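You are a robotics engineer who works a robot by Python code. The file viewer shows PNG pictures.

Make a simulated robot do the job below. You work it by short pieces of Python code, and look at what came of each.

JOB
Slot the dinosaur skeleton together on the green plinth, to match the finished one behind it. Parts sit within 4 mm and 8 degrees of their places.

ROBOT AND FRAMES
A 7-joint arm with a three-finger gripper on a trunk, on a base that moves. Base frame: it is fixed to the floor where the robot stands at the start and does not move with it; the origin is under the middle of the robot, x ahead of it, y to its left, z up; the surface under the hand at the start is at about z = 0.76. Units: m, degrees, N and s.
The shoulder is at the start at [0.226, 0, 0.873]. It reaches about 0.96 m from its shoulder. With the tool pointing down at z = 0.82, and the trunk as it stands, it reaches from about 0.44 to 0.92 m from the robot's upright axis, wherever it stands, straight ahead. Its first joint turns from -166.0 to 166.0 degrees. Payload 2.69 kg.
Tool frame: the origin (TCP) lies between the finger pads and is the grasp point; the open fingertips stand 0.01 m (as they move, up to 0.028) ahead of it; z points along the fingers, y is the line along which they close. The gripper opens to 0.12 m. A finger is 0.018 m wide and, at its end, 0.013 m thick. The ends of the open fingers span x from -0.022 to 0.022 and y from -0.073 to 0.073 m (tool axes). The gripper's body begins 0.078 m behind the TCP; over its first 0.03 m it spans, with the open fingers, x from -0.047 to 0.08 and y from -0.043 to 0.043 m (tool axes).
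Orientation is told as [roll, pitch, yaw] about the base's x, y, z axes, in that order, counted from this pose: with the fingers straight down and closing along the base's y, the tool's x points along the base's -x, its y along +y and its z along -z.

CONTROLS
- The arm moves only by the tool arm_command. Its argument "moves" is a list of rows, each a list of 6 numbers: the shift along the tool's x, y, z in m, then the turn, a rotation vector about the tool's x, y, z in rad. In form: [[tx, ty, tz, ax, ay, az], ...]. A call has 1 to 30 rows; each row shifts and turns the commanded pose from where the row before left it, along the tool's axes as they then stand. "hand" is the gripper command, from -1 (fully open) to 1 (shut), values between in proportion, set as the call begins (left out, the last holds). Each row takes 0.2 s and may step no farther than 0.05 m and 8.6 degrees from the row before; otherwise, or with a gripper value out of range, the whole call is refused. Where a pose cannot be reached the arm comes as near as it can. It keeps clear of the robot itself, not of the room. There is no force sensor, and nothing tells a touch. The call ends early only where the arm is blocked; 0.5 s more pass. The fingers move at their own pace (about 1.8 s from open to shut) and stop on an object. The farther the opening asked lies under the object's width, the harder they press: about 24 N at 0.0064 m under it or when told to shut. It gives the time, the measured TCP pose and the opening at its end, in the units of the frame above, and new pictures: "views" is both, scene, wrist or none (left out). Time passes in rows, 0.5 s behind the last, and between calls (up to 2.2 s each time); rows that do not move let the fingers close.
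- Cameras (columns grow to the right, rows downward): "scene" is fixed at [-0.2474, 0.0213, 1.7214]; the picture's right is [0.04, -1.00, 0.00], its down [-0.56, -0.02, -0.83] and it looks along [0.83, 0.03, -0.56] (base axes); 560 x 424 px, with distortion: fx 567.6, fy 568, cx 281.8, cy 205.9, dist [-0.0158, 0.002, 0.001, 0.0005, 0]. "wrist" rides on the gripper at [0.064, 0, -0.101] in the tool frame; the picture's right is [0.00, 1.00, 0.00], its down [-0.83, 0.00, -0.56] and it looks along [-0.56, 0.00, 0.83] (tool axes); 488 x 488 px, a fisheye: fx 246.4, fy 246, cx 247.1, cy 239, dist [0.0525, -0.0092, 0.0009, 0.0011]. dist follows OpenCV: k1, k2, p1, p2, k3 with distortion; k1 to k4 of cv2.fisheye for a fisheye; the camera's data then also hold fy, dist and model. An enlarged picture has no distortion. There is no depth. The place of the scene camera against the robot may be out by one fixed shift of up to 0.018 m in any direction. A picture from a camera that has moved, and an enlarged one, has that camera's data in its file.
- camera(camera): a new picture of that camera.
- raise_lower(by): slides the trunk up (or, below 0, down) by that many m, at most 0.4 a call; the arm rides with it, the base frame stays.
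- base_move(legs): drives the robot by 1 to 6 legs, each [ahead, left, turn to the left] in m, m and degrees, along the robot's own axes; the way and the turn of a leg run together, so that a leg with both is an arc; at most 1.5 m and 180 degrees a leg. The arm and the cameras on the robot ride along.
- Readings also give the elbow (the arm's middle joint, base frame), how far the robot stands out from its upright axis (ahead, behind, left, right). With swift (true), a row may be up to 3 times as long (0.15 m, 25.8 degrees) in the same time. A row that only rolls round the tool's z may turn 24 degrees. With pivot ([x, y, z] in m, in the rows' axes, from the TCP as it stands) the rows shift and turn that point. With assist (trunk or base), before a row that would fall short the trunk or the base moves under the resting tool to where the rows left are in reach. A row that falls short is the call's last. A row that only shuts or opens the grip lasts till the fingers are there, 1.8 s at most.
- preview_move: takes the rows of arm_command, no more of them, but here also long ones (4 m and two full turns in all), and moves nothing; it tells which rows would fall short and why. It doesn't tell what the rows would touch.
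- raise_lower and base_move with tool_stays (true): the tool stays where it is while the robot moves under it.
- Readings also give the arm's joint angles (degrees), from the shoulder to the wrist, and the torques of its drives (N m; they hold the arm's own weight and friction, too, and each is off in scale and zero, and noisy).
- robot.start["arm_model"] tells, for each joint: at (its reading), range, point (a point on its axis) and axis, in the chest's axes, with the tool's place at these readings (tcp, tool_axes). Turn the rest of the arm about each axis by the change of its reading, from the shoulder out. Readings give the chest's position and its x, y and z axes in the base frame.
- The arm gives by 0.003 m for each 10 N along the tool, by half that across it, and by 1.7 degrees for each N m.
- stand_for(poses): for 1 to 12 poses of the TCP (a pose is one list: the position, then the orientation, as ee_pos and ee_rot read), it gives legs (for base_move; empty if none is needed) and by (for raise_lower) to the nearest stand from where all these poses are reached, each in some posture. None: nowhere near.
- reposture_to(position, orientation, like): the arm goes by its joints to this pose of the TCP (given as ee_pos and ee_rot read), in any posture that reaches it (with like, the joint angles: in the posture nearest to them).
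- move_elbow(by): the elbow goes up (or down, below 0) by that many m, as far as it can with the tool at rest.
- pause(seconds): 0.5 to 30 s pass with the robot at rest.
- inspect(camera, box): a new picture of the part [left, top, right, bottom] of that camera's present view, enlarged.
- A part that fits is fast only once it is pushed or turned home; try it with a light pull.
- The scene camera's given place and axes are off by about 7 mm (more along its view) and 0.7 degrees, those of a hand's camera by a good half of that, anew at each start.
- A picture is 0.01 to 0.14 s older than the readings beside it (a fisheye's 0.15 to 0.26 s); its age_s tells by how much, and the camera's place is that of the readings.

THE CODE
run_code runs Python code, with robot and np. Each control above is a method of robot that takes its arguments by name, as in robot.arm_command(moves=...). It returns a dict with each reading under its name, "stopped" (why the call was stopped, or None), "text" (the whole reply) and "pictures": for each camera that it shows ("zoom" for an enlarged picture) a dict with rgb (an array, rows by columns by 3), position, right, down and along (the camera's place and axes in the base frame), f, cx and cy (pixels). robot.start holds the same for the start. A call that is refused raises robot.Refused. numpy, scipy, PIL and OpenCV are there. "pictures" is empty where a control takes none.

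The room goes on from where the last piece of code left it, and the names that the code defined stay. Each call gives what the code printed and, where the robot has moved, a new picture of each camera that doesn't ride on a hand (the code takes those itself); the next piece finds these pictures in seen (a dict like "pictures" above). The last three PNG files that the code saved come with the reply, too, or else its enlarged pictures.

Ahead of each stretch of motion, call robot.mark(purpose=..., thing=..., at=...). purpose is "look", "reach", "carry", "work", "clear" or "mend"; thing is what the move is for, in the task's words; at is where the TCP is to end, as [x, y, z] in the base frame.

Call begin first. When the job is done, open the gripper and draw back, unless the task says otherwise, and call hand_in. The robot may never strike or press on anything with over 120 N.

Request:
begin()

```text
The code runs in /workdir/runs/start0.
time: 0.0
ee_pos: [0.4899, -0.2995, 1.0239]
ee_rot: [0.1, -0.1, 0.0]
grip_width: 0.1201
joint angles: [-9.3, 123.3, 58.6, 91.0, 52.0, 115.2, 79.9]
joint torques: [-0.26, 12.66, -8.13, -5.26, 0.06, 0.04, 0.01]
elbow: [0.5176, 0.0173, 1.0878]
trunk travel left (down, up): [-0.45, 0.163]
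robot x, y, heading: [-0.0002, 0.0017, -0.2]
stands out: [0.588, 0.306, 0.306, 0.381]
chest position: [0.1253, -0.0002, 0.8725]
chest axes: [[1.0, 0.0, 0.0], [0.0, 1.0, 0.0], [0.0, 0.0, 1.0]]
at 0 s; pictures: scene
```

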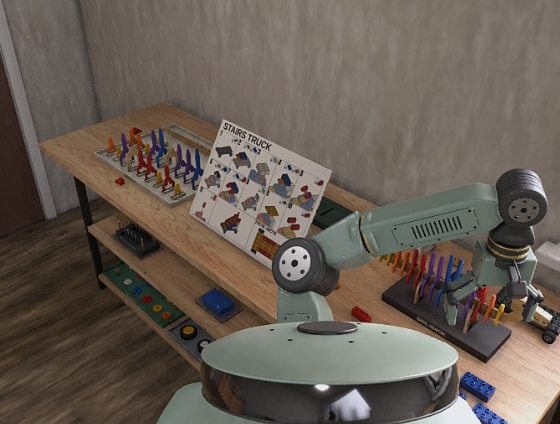

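```python
import json
print({k:(v if k!='pictures' else list(v.keys())) for k,v in robot.start.items()})
from PIL import Image
def save(p,name,scale=1):
    im=Image.fromarray(p['rgb'])
    if scale!=1: im=im.resize((int(im.width*scale),int(im.height*scale)),Image.LANCZOS)
    im.save(name)
r=robot.inspect(camera='scene',box=[85,100,225,215]); print({k:v for k,v in r['pictures']['zoom'].items() if k!='rgb'}, r['pictures']['zoom']['rgb'].shape)
save(r['pictures']['zoom'],'z1.png')
r=robot.inspect(camera='scene',box=[360,220,560,400])
save(r['pictures']['zoom'],'z2.png')
r=robot.camera(camera='wrist')
save(r['pictures']['wrist'],'w.png',2)
print({k:v for k,v in r['pictures']['wrist'].items() if k!='rgb'})
```

```text
{'stopped': None, 'text': 'time: 0.0\nee_pos: [0.4899, -0.2995, 1.0239]\nee_rot: [0.1, -0.1, 0.0]\ngrip_width: 0.1201\njoint angles: [-9.3, 123.3, 58.6, 91.0, 52.0, 115.2, 79.9]\njoint torques: [-0.26, 12.66, -8.13, -5.26, 0.06, 0.04, 0.01]\nelbow: [0.5176, 0.0173, 1.0878]\ntrunk travel left (down, up): [-0.45, 0.163]\nrobot x, y, heading: [-0.0002, 0.0017, -0.2]\nstands out: [0.588, 0.306, 0.306, 0.381]\nchest position: [0.1253, -0.0002, 0.8725]\nchest axes: [[1.0, 0.0, 0.0], [0.0, 1.0, 0.0], [0.0, 0.0, 1.0]]', 'time': 0.0, 'ee_pos': [0.4899, -0.2995, 1.0239], 'ee_rot': [0.1, -0.1, 0.0], 'grip_width': 0.1201, 'joint angles': [-9.3, 123.3, 58.6, 91.0, 52.0, 115.2, 79.9], 'joint torques': [-0.26, 12.66, -8.13, -5.26, 0.06, 0.04, 0.01], 'elbow': [0.5176, 0.0173, 1.0878], 'trunk travel left (down, up)': [-0.45, 0.163], 'robot x, y, heading': [-0.0002, 0.0017, -0.2], 'stands out': [0.588, 0.306, 0.306, 0.381], 'chest position': [0.1253, -0.0002, 0.8725], 'chest axes': [[1.0, 0.0, 0.0], [0.0, 1.0, 0.0], [0.0, 0.0, 1.0]], 'pictures': ['scene', 'wrist'], 'arm_model':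 {'at': [-9.3, 123.3, 58.6, 91.01, 52.01, 115.16, 79.92], 'range': [[-164.0, 164.0], [-66.0, 124.0], [-147.0, 147.0], [2.0, 147.0], [-164.0, 164.0], [-115.0, 115.0], [-172.0, 172.0]], 'point': [[0.1, 0.0, 0.1], [0.1, 0.0, 0.0], [0.1891, 0.0146, 0.0593], [0.3918, 0.0173, 0.213], [0.4025, -0.0811, 0.2817], [0.3636, -0.2992, 0.3859], [0.3636, -0.2993, 0.3159]], 'axis': [[0.0, 0.0, -1.0], [0.1616, -0.9869, 0.0], [0.8248, 0.1351, 0.549], [0.5467, -0.4384, -0.7134], [-0.1589, -0.8908, 0.4256], [0.9844, -0.1758, -0.0004], [-0.0005, -0.0004, -1.0]], 'slides': [False, False, False, False, False, False, False], 'tcp': [0.3635, -0.2993, 0.1505], 'tool_axes': [[-1.0, 0.0008, 0.0005], [0.0008, 1.0, -0.0004], [-0.0005, -0.0004, -1.0]]}}
{'position': array([-0.2474,  0.0213,  1.7214]), 'right': array([ 0.0351, -0.9994,  0.    ]), 'down': array([-0.5583, -0.0196, -0.8294]), 'along': array([ 0.8289,  0.0291, -0.5586]), 'f': 2066.1, 'cx': 742.7, 'cy': 386.6, 'age_s': 0.023} (420, 560, 3)
{'position': array([ 0.4265, -0.2993,  1.1248]), 'right': array([-0.0042,  1.    , -0.0013]), 'down': array([0.831 , 0.0042, 0.5563]), 'along': array([ 0.5563,  0.0012, -0.831 ]), 'f': 246.4, 'cx': 247.1, 'cy': 239.0, 'fy': 246.0, 'dist': array([ 0.0525, -0.0092,  0.0009,  0.0011]), 'model': 'fisheye', 'age_s': 0.225}
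at 0 s; pictures: z1.png, z2.png, w.png
```

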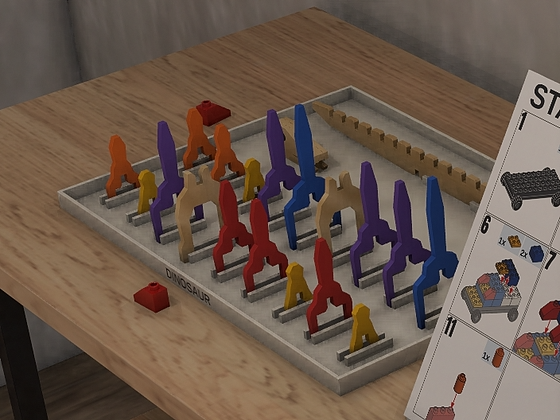

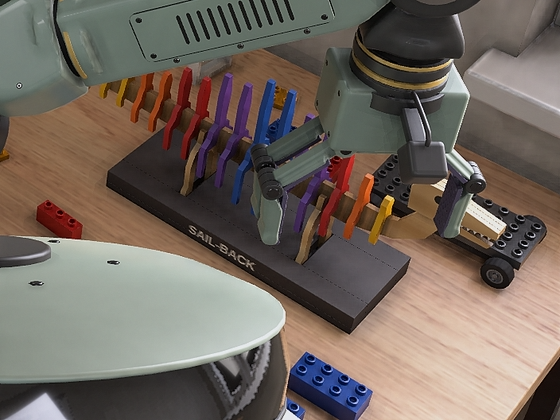

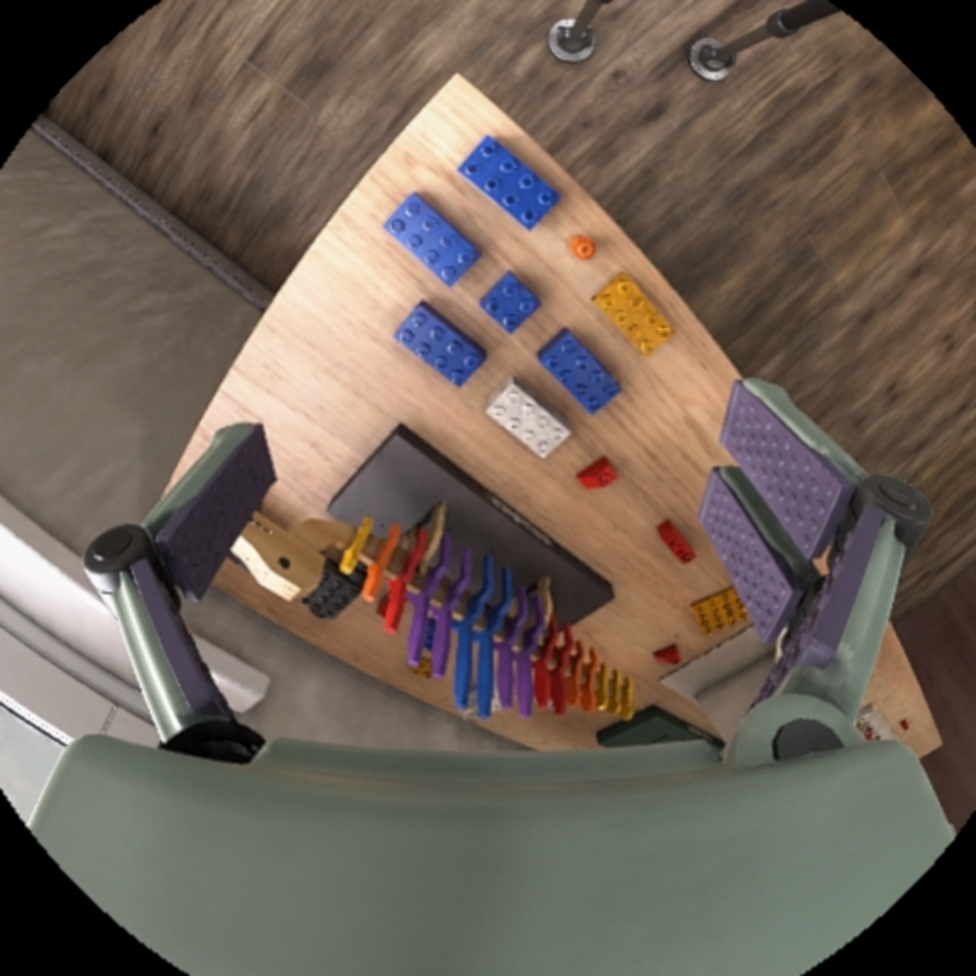

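```python
r=robot.inspect(camera='scene',box=[280,170,400,260]); save(r['pictures']['zoom'],'z1.png',1.5)
r=robot.inspect(camera='scene',box=[120,115,215,186]); save(r['pictures']['zoom'],'z2.png',1.5)
r=robot.camera(camera='scene'); save(r['pictures']['scene'],'s.png',2.5)
S0=r['pictures']['scene']
print({k:v for k,v in S0.items() if k!='rgb'})
```

```text
{'position': array([-0.2474,  0.0213,  1.7214]), 'right': array([ 0.0351, -0.9994,  0.    ]), 'down': array([-0.5583, -0.0196, -0.8294]), 'along': array([ 0.8289,  0.0291, -0.5586]), 'f': 567.6, 'cx': 281.8, 'cy': 205.9, 'fy': 568.0, 'dist': array([-0.0158,  0.002 ,  0.001 ,  0.0005,  0.    ]), 'model': 'radial', 'age_s': 0.023}
at 0 s; pictures: z1.png, z2.png, s.png
```

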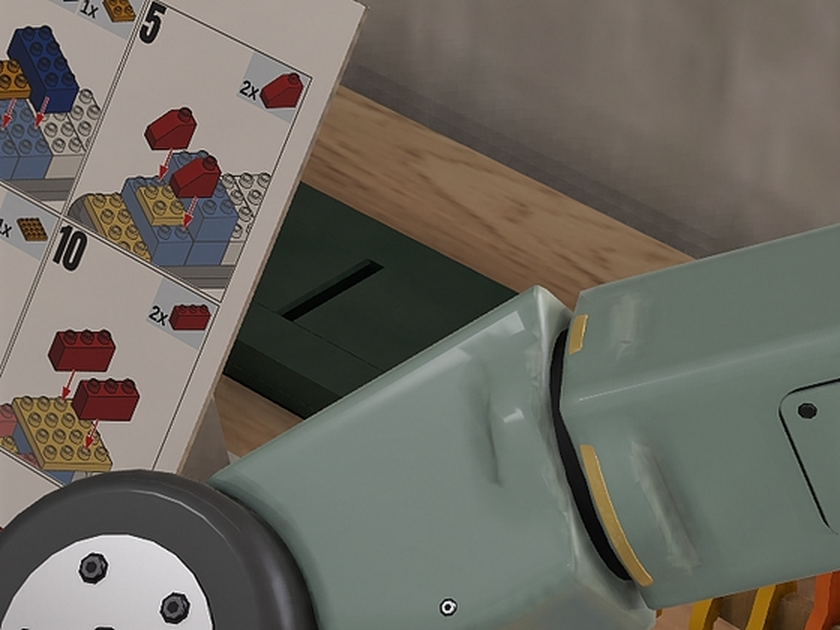

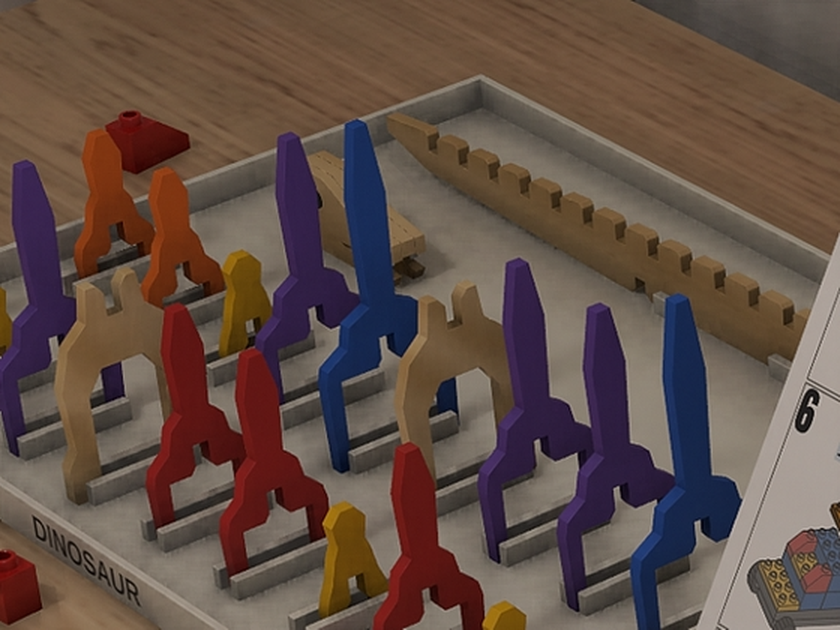

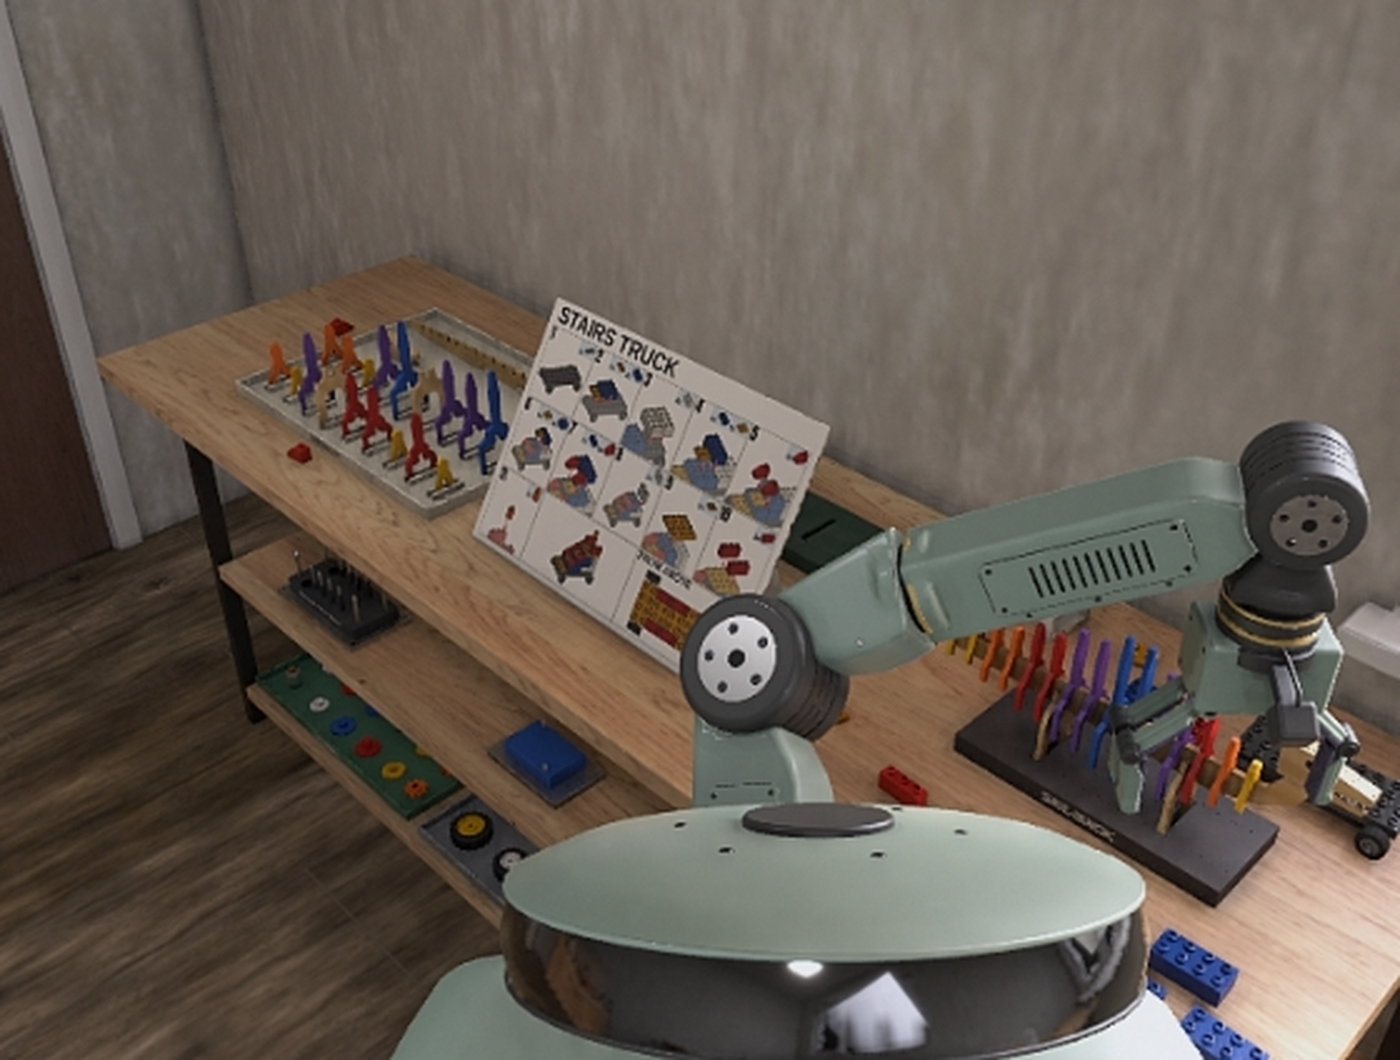

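```python
import cv2
from scipy.spatial.transform import Rotation as Rot
def ray(p,u,v):
    f=p['f']; fy=p.get('fy',f)
    K=np.array([[f,0,p['cx']],[0,fy,p['cy']],[0,0,1.]])
    pt=np.array([[[u,v]]],float)
    m=p.get('model')
    if m=='fisheye':
        xd=(u-p['cx'])/f; yd=(v-p['cy'])/fy
        td=np.hypot(xd,yd); k=p['dist']; t=td
        for _ in range(20):
            t=td/(1+k[0]*t**2+k[1]*t**4+k[2]*t**6+k[3]*t**8)
        s=np.sin(t)/max(td,1e-9)
        d=np.array([xd*s,yd*s,np.cos(t)])
    elif m=='radial':
        x,y=cv2.undistortPoints(pt,K,np.array(p['dist']))[0,0]; d=np.array([x,y,1.])
    else:
        d=np.array([(u-p['cx'])/f,(v-p['cy'])/fy,1.])
    w=d[0]*np.array(p['right'])+d[1]*np.array(p['down'])+d[2]*np.array(p['along'])
    return np.array(p['position']),w/np.linalg.norm(w)
def onz(p,u,v,z):
    o,d=ray(p,u,v); return o+d*(z-o[2])/d[2]
def proj(p,X):
    X=np.atleast_2d(np.array(X,float))-np.array(p['position'])
    c=np.stack([X@np.array(p['right']),X@np.array(p['down']),X@np.array(p['along'])],1)
    f=p['f']; fy=p.get('fy',f); m=p.get('model')
    if m=='fisheye':
        r=np.hypot(c[:,0],c[:,1]); t=np.arctan2(r,c[:,2]); k=p['dist']
        td=t*(1+k[0]*t**2+k[1]*t**4+k[2]*t**6+k[3]*t**8)
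        x=c[:,0]/np.maximum(r,1e-12)*td; y=c[:,1]/np.maximum(r,1e-12)*td
    else:
        x=c[:,0]/c[:,2]; y=c[:,1]/c[:,2]
        if m=='radial':
            k1,k2,p1,p2,k3=p['dist']; r2=x*x+y*y; g=1+k1*r2+k2*r2**2+k3*r2**3
            x,y=x*g+2*p1*x*y+p2*(r2+2*x*x), y*g+p1*(r2+2*y*y)+2*p2*x*y
    return np.stack([x*f+p['cx'],y*fy+p['cy']],1)
def tri(obs):
    A=np.zeros((3,3)); b=np.zeros(3); rs=[]
    for p,u,v in obs:
        o,d=ray(p,u,v); M=np.eye(3)-np.outer(d,d); A+=M; b+=M@o; rs.append((o,d))
    X=np.linalg.solve(A,b)
    return X,[float(np.linalg.norm(np.cross(X-o,d))) for o,d in rs]
np.set_printoptions(precision=4,suppress=True,linewidth=160)
W0=robot.camera(camera='wrist')['pictures']['wrist']
r=robot.inspect(camera='wrist',box=[100,200,340,400]); WZ0=r['pictures']['zoom']; save(WZ0,'z1.png',2)
print({k:v for k,v in WZ0.items() if k!='rgb'},WZ0['rgb'].shape)
r=robot.inspect(camera='scene',box=[372,238,466,310]); SZa=r['pictures']['zoom']; save(SZa,'z2.png',2)
r=robot.inspect(camera='scene',box=[452,272,556,350]); SZb=r['pictures']['zoom']; save(SZb,'z3.png',2)
for n,(u,v) in dict(tl=(98,361),tb=(412,256),tray_l=(236,383),tray_f=(430,517),tray_b=(436,311),card_l=(472,537),card_r=(680,675),edge=(500,665),edge2=(690,812),back=(1140,622),pl_l=(955,750),pl_f=(1215,906),pl_r=(1278,845),slot1=(803,539),slot2=(835,521)).items():
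    print(n,onz(S0,u/2.5,v/2.5,0.76))
for n,(u,v) in dict(corner=(457,73),e=(740,375),s=(265,310),pl_f=(400,424),pl_l=(612,595),pl_r=(330,505)).items():
    print(n,onz(W0,u/2,v/2,0.76))
```

```text
{'position': array([ 0.4265, -0.2993,  1.1248]), 'right': array([-0.0042,  1.    , -0.0013]), 'down': array([0.831 , 0.0042, 0.5563]), 'along': array([ 0.5563,  0.0012, -0.831 ]), 'f': 396.9, 'cx': 308.3, 'cy': 110.0, 'age_s': 0.225} (488, 488, 3)
tl [1.5481 0.9658 0.76  ]
tb [1.9336 0.5859 0.76  ]
tray_l [1.4887 0.7438 0.76  ]
tray_f [1.1628 0.4035 0.76  ]
tray_b [1.7273 0.5055 0.76  ]
card_l [1.1224 0.3453 0.76  ]
card_r [0.8807 0.0864 0.76  ]
edge [0.8901 0.2758 0.76  ]
edge2 [0.687  0.0676 0.76  ]
back [ 0.9868 -0.4111  0.76  ]
pl_l [ 0.7783 -0.1867  0.76  ]
pl_f [ 0.5919 -0.3896  0.76  ]
pl_r [ 0.6645 -0.465   0.76  ]
slot1 [ 1.132  -0.0469  0.76  ]
slot2 [ 1.1713 -0.0862  0.76  ]
corner [ 0.3488 -0.3247  0.76  ]
e [ 0.565  -0.0921  0.76  ]
s [ 0.5123 -0.4798  0.76  ]
pl_f [ 0.6164 -0.3782  0.76  ]
pl_l [ 0.8253 -0.1684  0.76  ]
pl_r [ 0.7027 -0.4558  0.76  ]
at 0 s; pictures: z1.png, z2.png, z3.png
```

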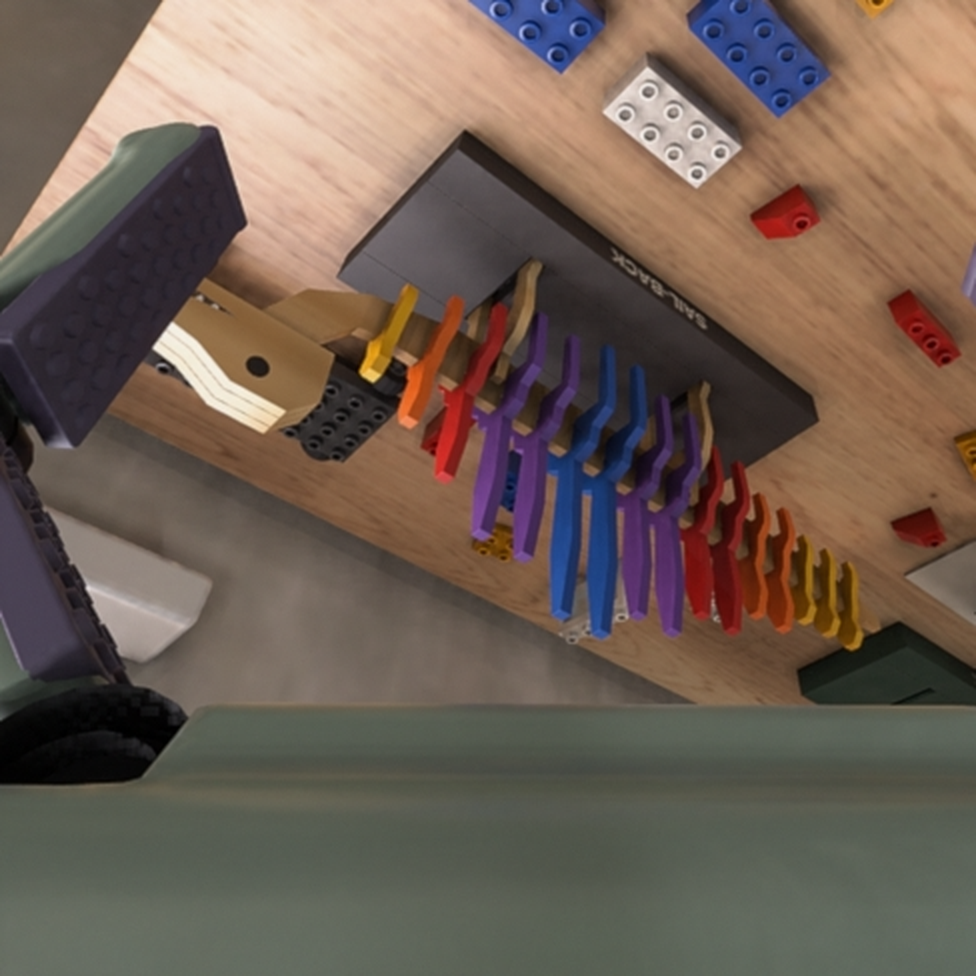

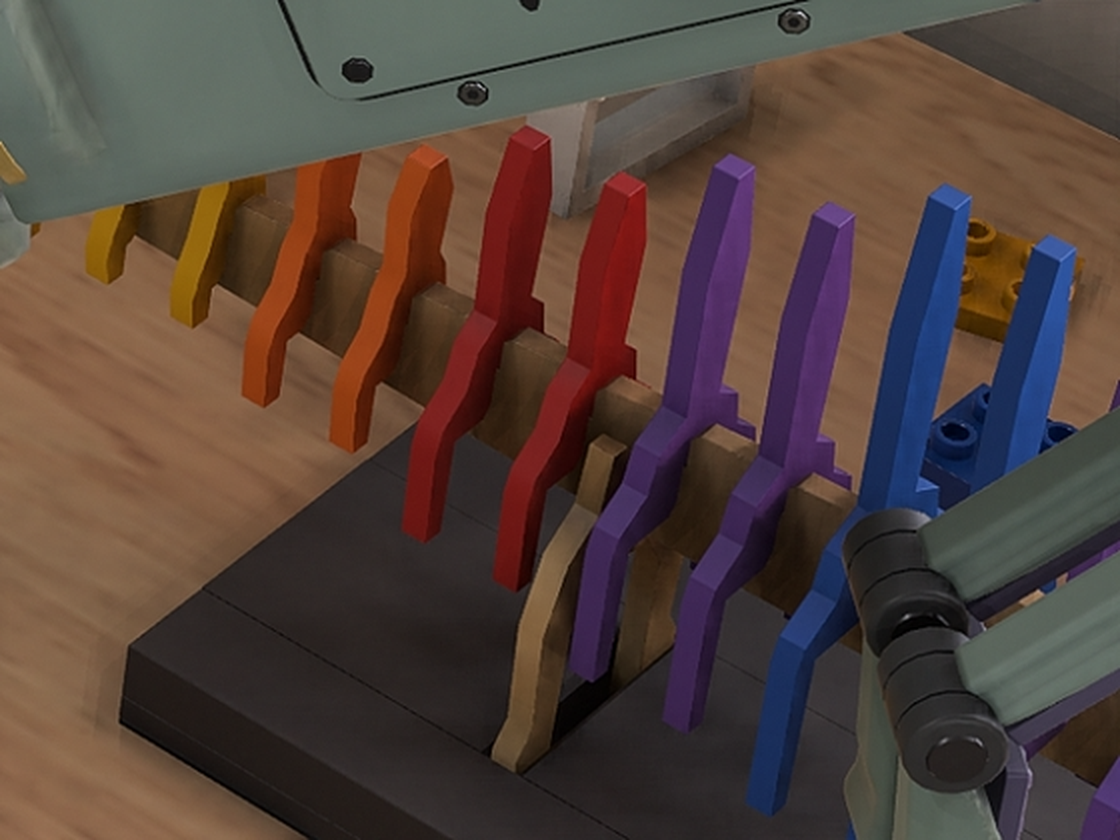

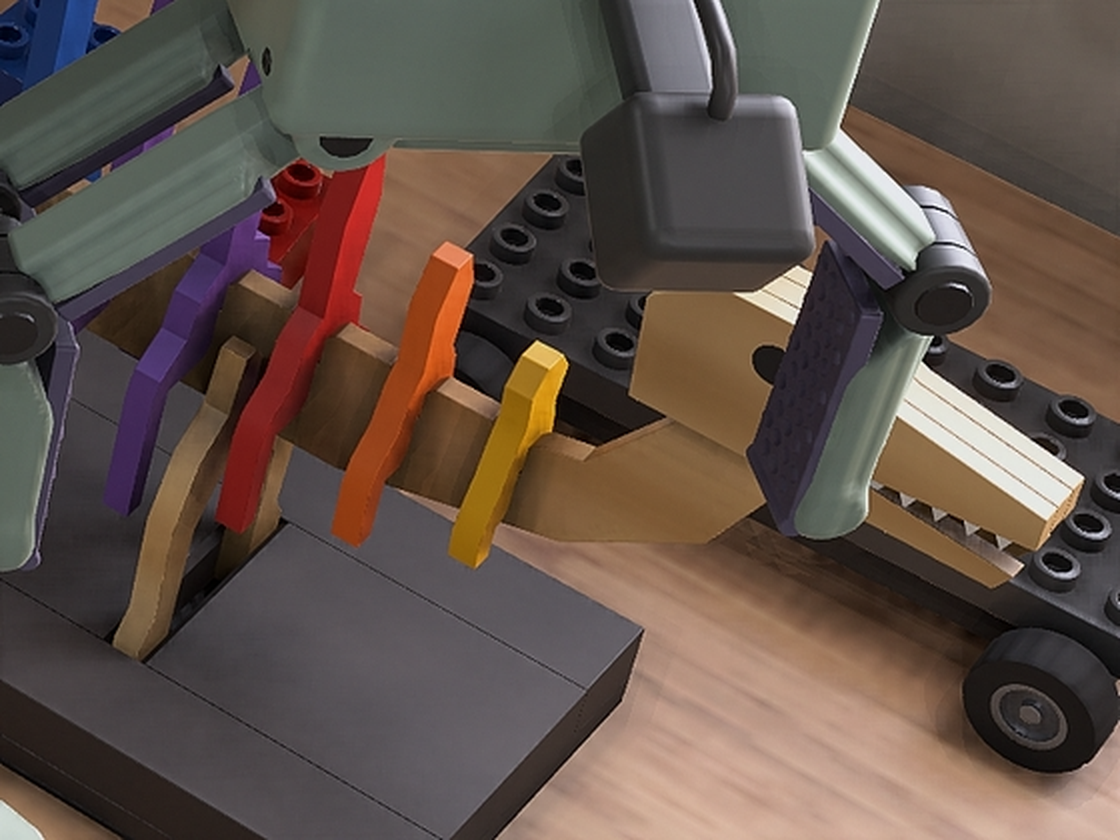

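```python
import pickle
PICS={}
def zoom(cam,box,name=None,scale=1.5,show=True):
    p=robot.inspect(camera=cam,box=[float(b) for b in box])['pictures']['zoom']
    if name:
        PICS[name]=p
        if show: save(p,name+'.png',scale)
    return p
PICS.update(S0=S0,W0=W0,WZ0=WZ0,SZa=SZa,SZb=SZb)
a=zoom('scene',[92,118,172,178],'t1',2.5)
b=zoom('scene',[135,140,215,210],'t2',2.5)
c=zoom('wrist',[330,170,480,340],'f1',2)
for p in (a,b,c): print(p['f'],p['rgb'].shape)
```

```text
3950.2 (420, 560, 3)
3401.5 (420, 560, 3)
469.3 (488, 488, 3)
at 0 s; pictures: t1.png, t2.png, f1.png
```

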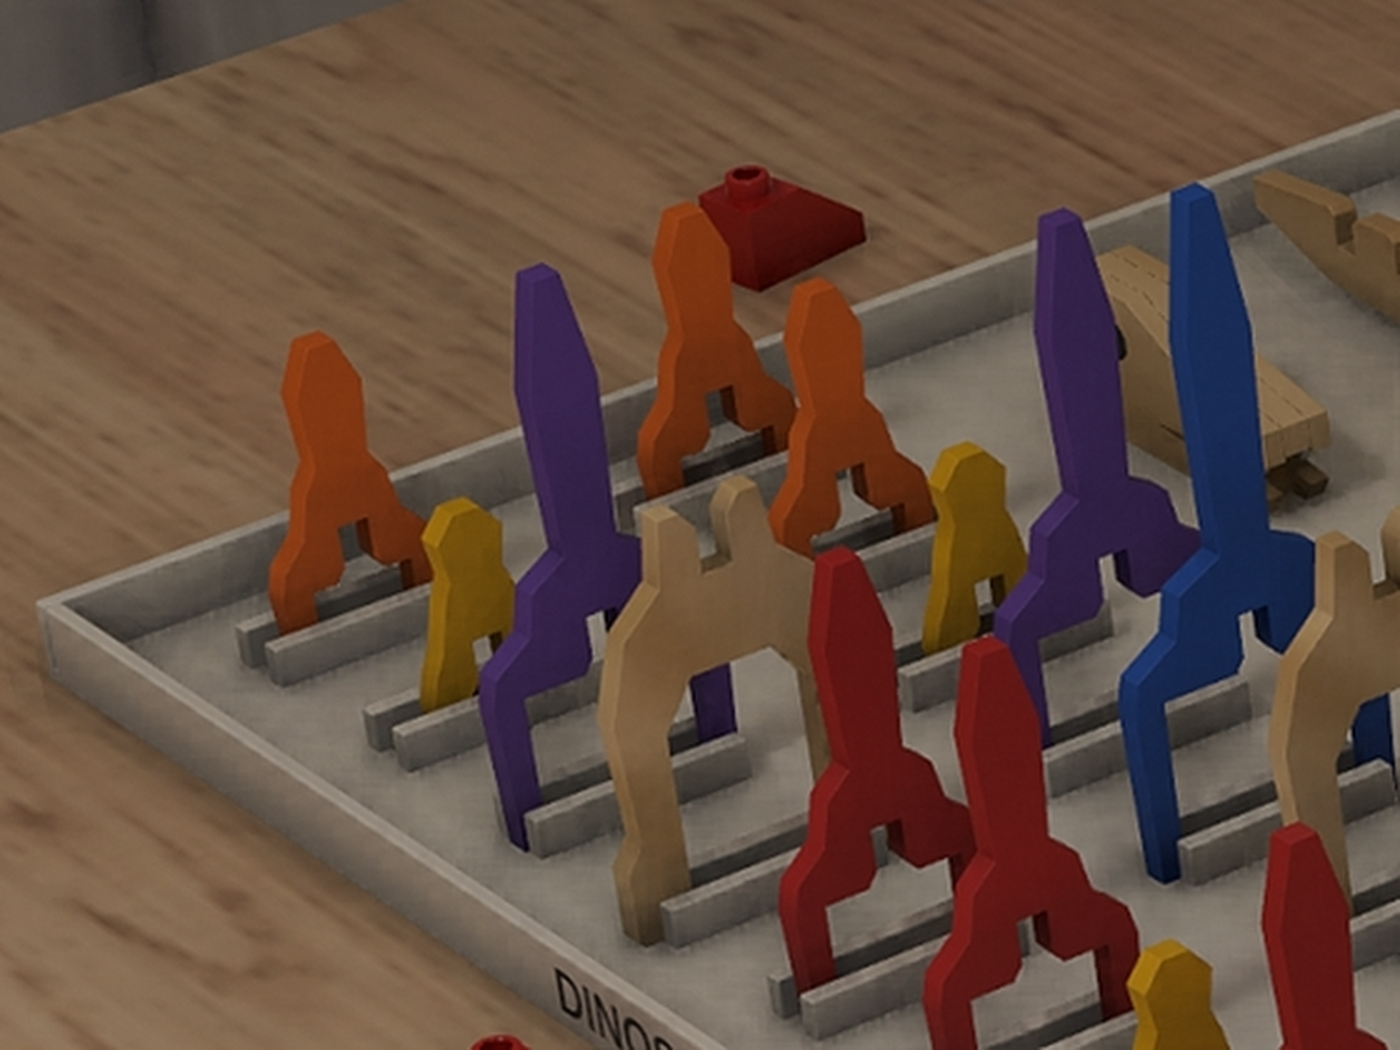

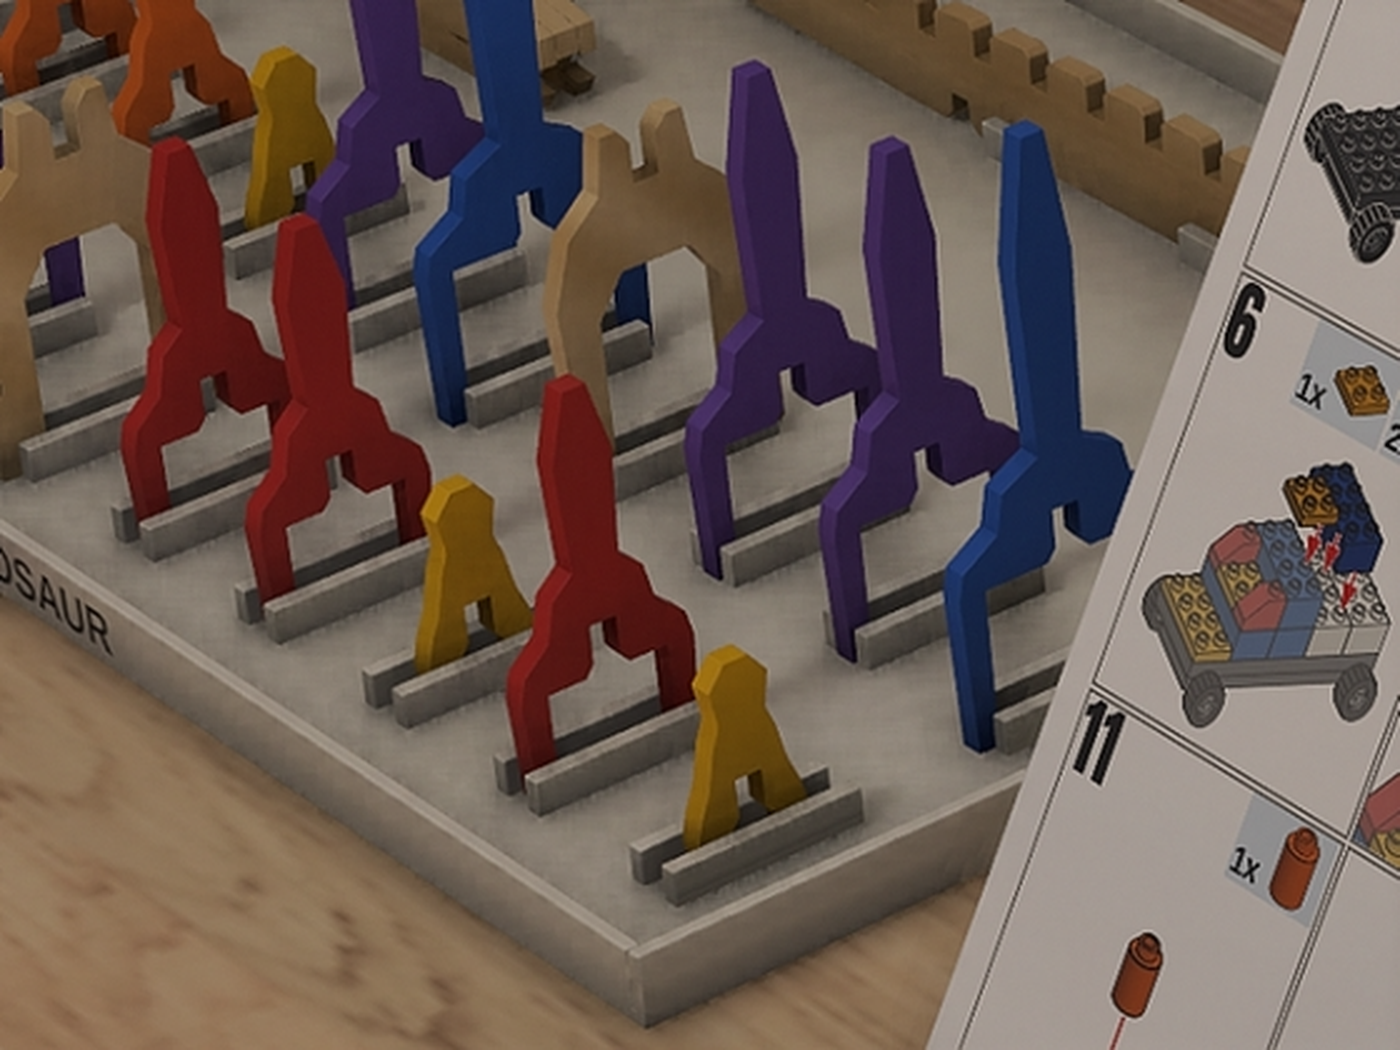

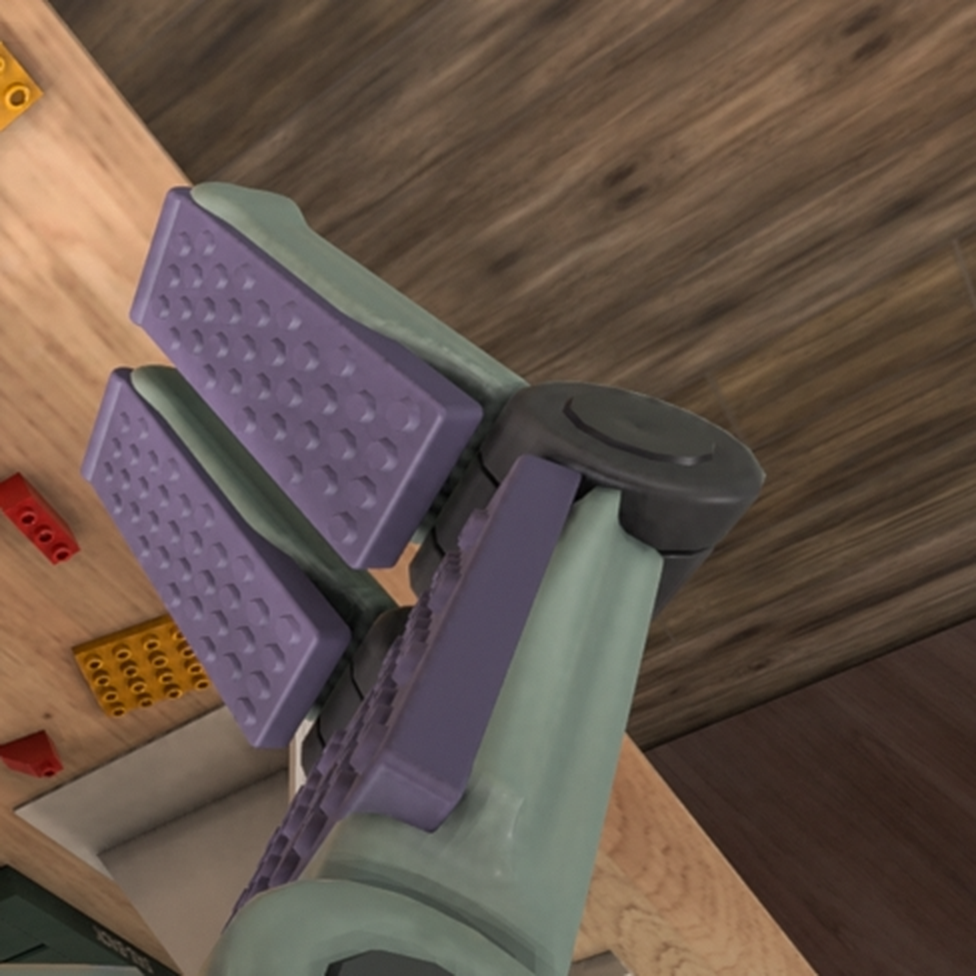

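```python
a=zoom('scene',[148,118,218,168],'t3',2.5)
b=zoom('wrist',[105,240,215,330],'m1',2)
c=zoom('wrist',[200,270,330,370],'m2',2)
```

```text
at 0 s; pictures: t3.png, m1.png, m2.png
```

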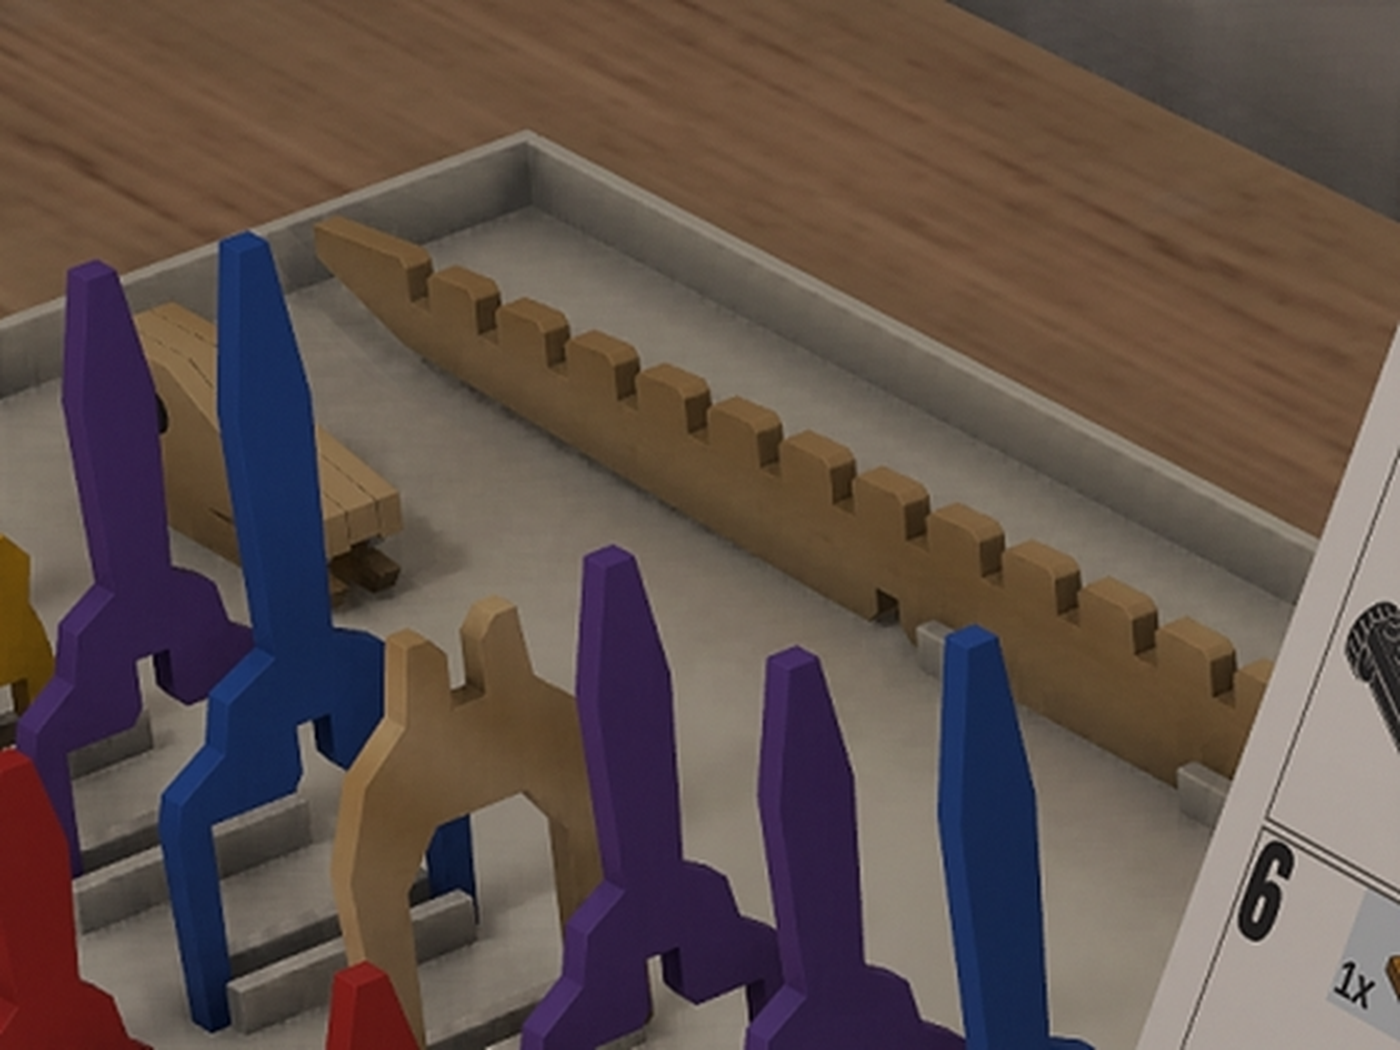

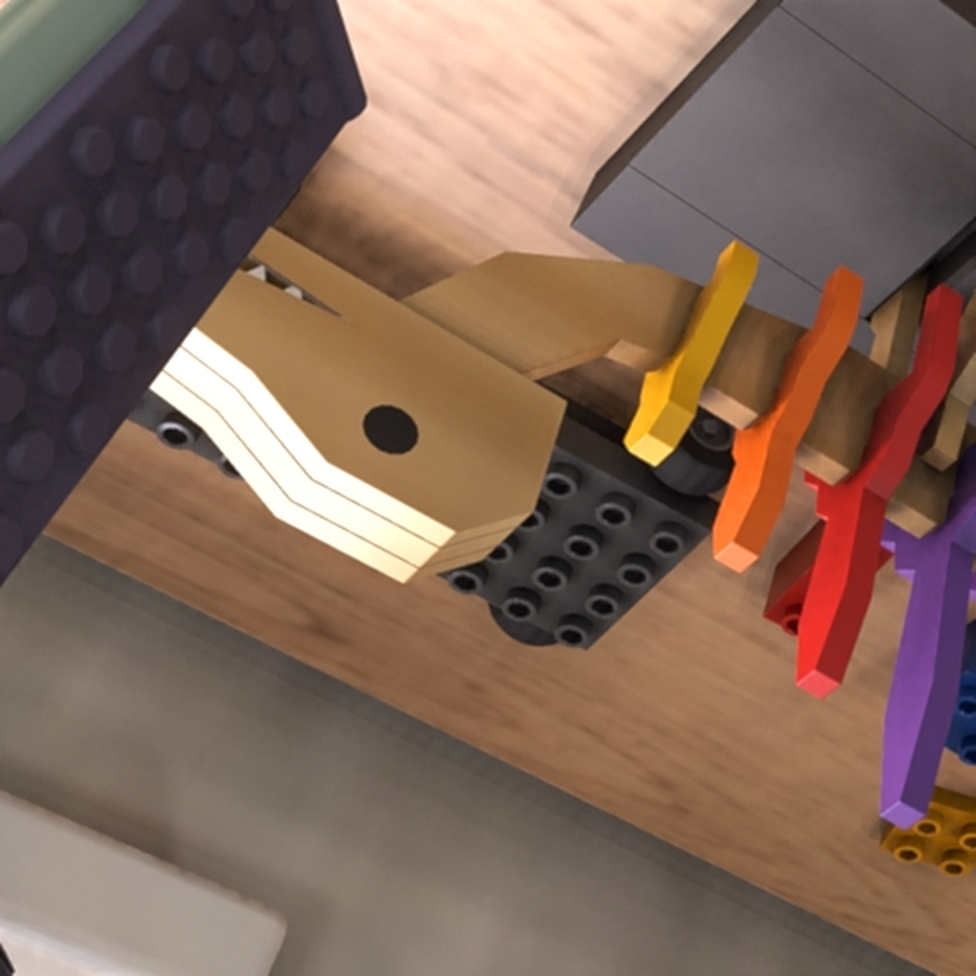

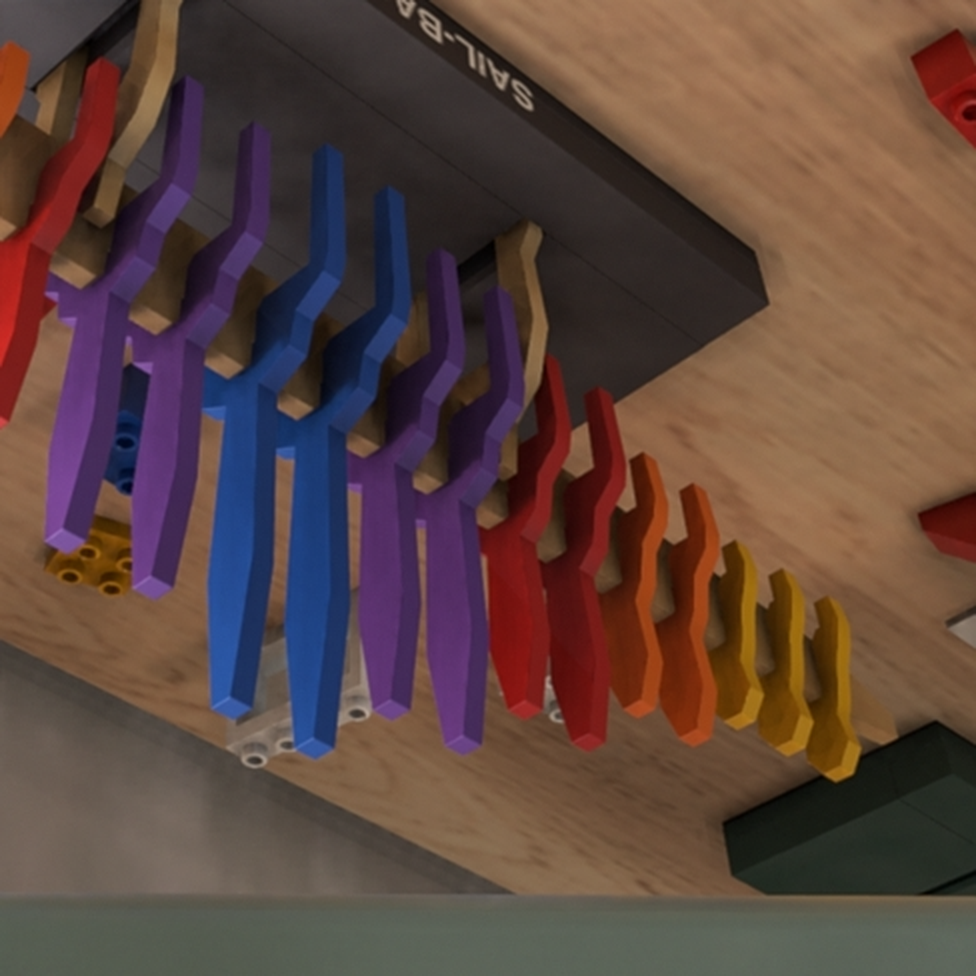

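```python
P=PICS
# rib tips: scene zoom vs wrist zoom
pairs={'blueT':((SZa,948/2,193/2),(P['m2'],315/2,748/2)),
'blueH':((SZa,1053/2,245/2),(P['m2'],233/2,708/2)),
'purT2':((SZa,733/2,164/2),(P['m2'],463/2,745/2)),
'purT1':((SZa,832/2,212/2),(P['m2'],392/2,712/2)),
'redT2':((SZa,530/2,136/2),(P['m2'],590/2,743/2)),
'redT1':((SZa,625/2,181/2),(P['m2'],525/2,711/2)),
'orT1':((SZa,428/2,153/2),(P['m2'],641/2,710/2)),
'orH':((SZb,452/2,252/2),(P['m1'],736/2,557/2)),
'yeH':((SZb,545/2,351/2),(P['m1'],652/2,450/2)),
'plFLtop':((SZa,131/2,648/2),(P['m2'],768/2,303/2)),
'plFLbot':((SZa,120/2,722/2),(P['m2'],755/2,252/2)),
'plBRtop':((SZb,643/2,630/2),(P['m1'],574/2,223/2)),
'plFRbot':((S0,1215/2.5,906/2.5),(WZ0,466/2,130/2)),
}
for k,o in pairs.items():
    X,e=tri(o); print(k,X,np.round(e,4))
# table frame
A=onz(S0,98/2.5,361/2.5,0.76); B=onz(S0,690/2.5,812/2.5,0.76)
print('edge dir',np.degrees(np.arctan2(*(A-B)[[1,0]])))
t2=P['t2'];t1=P['t1'];t3=P['t3']
c1=onz(t2,648/2.5,1027/2.5,0.76); c2=onz(t1,52/2.5,675/2.5,0.76); c3=onz(t3,528/2.5,130/2.5,0.78)
print(c1,c2,c3,np.degrees(np.arctan2(*(c2-c1)[[1,0]])),np.linalg.norm(c2-c1),np.linalg.norm(c3-c2))
cl=onz(S0,472/2.5,537/2.5,0.76); cr=onz(S0,680/2.5,675/2.5,0.76); d=(cl-cr)/np.linalg.norm(cl-cr)
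print('card dir',np.degrees(np.arctan2(d[1],d[0])))
o,r_=ray(S0,557/2.5,298/2.5); t=((cl-o)@d)/(r_@d); TL=o+t*r_; print('card TL',TL,np.linalg.norm(TL-cl))
TR=onz(S0,829/2.5,425/2.5,TL[2]); print('TR',TR,np.linalg.norm(TR-TL))
th=np.radians(46.5); U=np.array([np.cos(th),np.sin(th),0]); V=np.array([np.sin(th),-np.cos(th),0])
def uv(X): return np.array([X@U,X@V,X[2]])
for n,X in dict(A=A,B=B,c1=c1,c2=c2,c3=c3,cl=cl,TL=TL,TR=TR,s1=onz(S0,803/2.5,539/2.5,0.78),s2=onz(S0,835/2.5,521/2.5,0.78),back=onz(S0,1140/2.5,622/2.5,0.76),tb=onz(S0,412/2.5,256/2.5,0.76),gp1=onz(P['m2'],938/2,721/2,0.76),gp2=onz(P['m2'],724/2,822/2,0.76),strut=onz(P['f1'],17/2,808/2,0.76)).items(): print(n,uv(X))
```

```text
blueT [ 0.6884 -0.3023  0.9795] [0.0023 0.0023]
blueH [ 0.6655 -0.3144  0.9863] [0.0021 0.0021]
purT2 [ 0.7264 -0.2752  0.9567] [0.0037 0.0037]
purT1 [ 0.7066 -0.2887  0.9617] [0.0037 0.0037]
redT2 [ 0.7608 -0.2462  0.9363] [0.0045 0.0045]
redT1 [ 0.744  -0.261   0.9392] [0.0045 0.0045]
orT1 [ 0.7777 -0.2315  0.919 ] [0.005 0.005]
orH [ 0.5198 -0.3318  1.0306] [0.0079 0.0079]
yeH [ 0.5993 -0.3824  0.937 ] [0.0119 0.0119]
plFLtop [ 0.7683 -0.1823  0.8032] [0.0096 0.0096]
plFLbot [ 0.7699 -0.1819  0.782 ] [0.0101 0.0101]
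plBRtop [ 0.7859 -0.5146  0.6604] [0.0098 0.0098]
plFRbot [ 0.6234 -0.3921  0.732 ] [0.0117 0.0117]
edge dir 46.20686503752774
[1.1536 0.4033 0.76  ] [1.4643 0.7344 0.76  ] [1.6967 0.4974 0.78  ] 46.825795826932186 0.454041558793522 0.3325738541169099
card dir 46.97333009644113
card TL [1.2326 0.2425 1.0195] 0.30007167350496483
TR [ 0.9553 -0.0582  1.0195] 0.40907535088117736
A [1.7662 0.4582 0.76  ]
B [0.5219 0.4518 0.76  ]
c1 [1.0866 0.5592 0.76  ]
c2 [1.5407 0.5566 0.76  ]
c3 [1.5288 0.8884 0.78  ]
cl [1.0231 0.5765 0.76  ]
TL [1.0244 0.7272 1.0195]
TR [0.6153 0.733  1.0195]
s1 [0.7265 0.8316 0.78  ]
s2 [0.725 0.886 0.78 ]
back [0.3811 0.9988 0.76  ]
tb [1.756  0.9993 0.76  ]
gp1 [0.6945 0.8196 0.76  ]
gp2 [0.6941 0.9289 0.76  ]
strut [0.6417 0.7755 0.76  ]
at 0 s; pictures: none, as the robot has not moved
```

```python
for u,v in [(572,40),(712,58)]: print(onz(W0,u/2,v/2,0.0))
def XY(u,v,z): return (u*U+v*V+np.array([0,0,z]))
poses=[list(XY(0.62,0.865,0.93))+[0,0,-43.5+90],list(XY(1.47,0.78,0.80))+[0,0,-43.5+90],list(XY(1.51,0.71,0.82))+[0,0,-43.5],list(XY(1.11,0.61,0.81))+[0,0,-43.5],list(XY(0.73,0.865,0.86))+[0,0,-43.5]]
poses=[[float(x) for x in p] for p in poses]
print(robot.stand_for(poses=poses))
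print(XY(1.02,0.11,0))
a=zoom('wrist',[230,0,430,120],'fl',1.5)
```

```text
[ 0.1078 -0.1443  0.    ]
[0.1048 0.1592 0.    ]
{'stopped': None, 'text': 'legs: [[0.75, 0.45, 0.0]]\nby: 0.0', 'legs': [[0.75, 0.45, 0.0]], 'by': 0.0, 'pictures': {}}
[0.7819 0.6642 0.    ]
at 0 s; pictures: scene, fl.png
```

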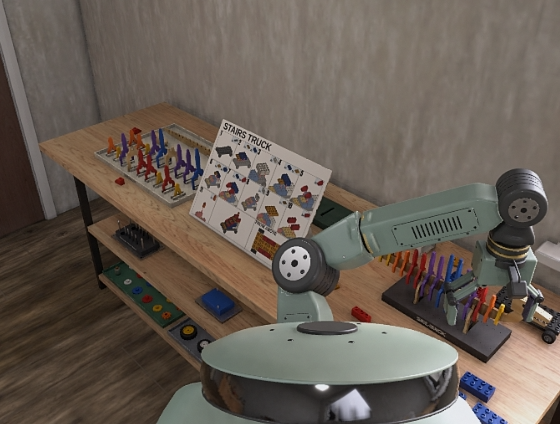

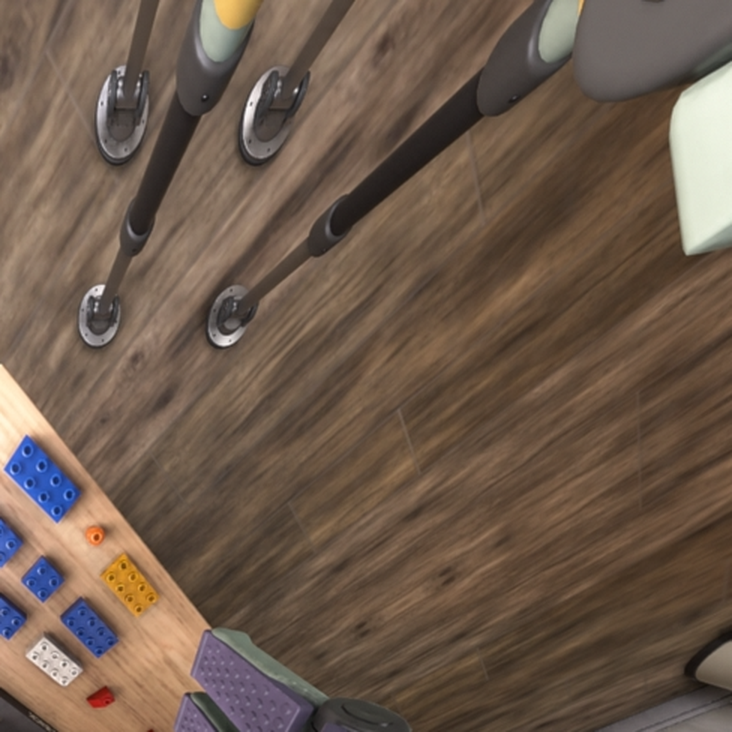

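```python
robot.mark(purpose='reach',thing='leg pair in the tray (drive to the bench)',at=[float(x) for x in XY(0.72,0.59,1.18)])
r=robot.raise_lower(by=0.15); print(r['text'])
r=robot.base_move(legs=[[0.482,0.933,-43.3]]); print(r['text'])
S1=r['pictures']['scene']; print({k:v for k,v in S1.items() if k!='rgb'})
save(S1,'s.png',2.5)
W1=robot.camera(camera='wrist')['pictures']['wrist']; save(W1,'w.png',2)
```

```text
time: 2.4
ee_pos: [0.4898, -0.2992, 1.1741]
ee_rot: [0.1, 0.0, 0.0]
grip_width: 0.1201
joint angles: [-9.3, 123.4, 58.6, 90.8, 52.0, 115.3, 80.0]
joint torques: [-0.37, 12.56, -8.36, -5.33, 0.05, 0.08, 0.06]
elbow: [0.5172, 0.0173, 1.2326]
trunk travel left (down, up): [-0.6, 0.013]
robot x, y, heading: [-0.0002, 0.0017, -0.2]
stands out: [0.588, 0.306, 0.306, 0.381]
chest position: [0.1263, 0.0, 1.0206]
chest axes: [[1.0, 0.0, 0.0], [0.0, 1.0, 0.0], [0.0, 0.0, 1.0]]
time: 9.8
ee_pos: [0.916, 0.0932, 1.1736]
ee_rot: [-0.1, 0.0, -45.0]
grip_width: 0.1201
joint angles: [-9.3, 123.4, 58.6, 90.8, 52.0, 115.3, 80.0]
joint torques: [-0.32, 12.13, -8.28, -5.19, 0.03, -0.01, 0.01]
elbow: [1.1591, 0.2938, 1.2337]
trunk travel left (down, up): [-0.599, 0.014]
robot x, y, heading: [0.7837, 0.6512, -45.3]
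stands out: [0.588, 0.306, 0.306, 0.38]
chest position: [0.8723, 0.5606, 1.0226]
chest axes: [[0.7061, -0.7081, 0.0001], [0.7081, 0.7061, -0.0004], [0.0003, 0.0003, 1.0]]
cut short: leg 1
{'position': array([-0.2474,  0.0213,  1.7214]), 'right': array([ 0.0351, -0.9994,  0.    ]), 'down': array([-0.5583, -0.0196, -0.8294]), 'along': array([ 0.8289,  0.0291, -0.5586]), 'f': 567.6, 'cx': 281.8, 'cy': 205.9, 'fy': 568.0, 'dist': array([-0.0158,  0.002 ,  0.001 ,  0.0005,  0.    ]), 'model': 'radial', 'age_s': 0.027}
at 10 s; pictures: scene, s.png, w.png
```

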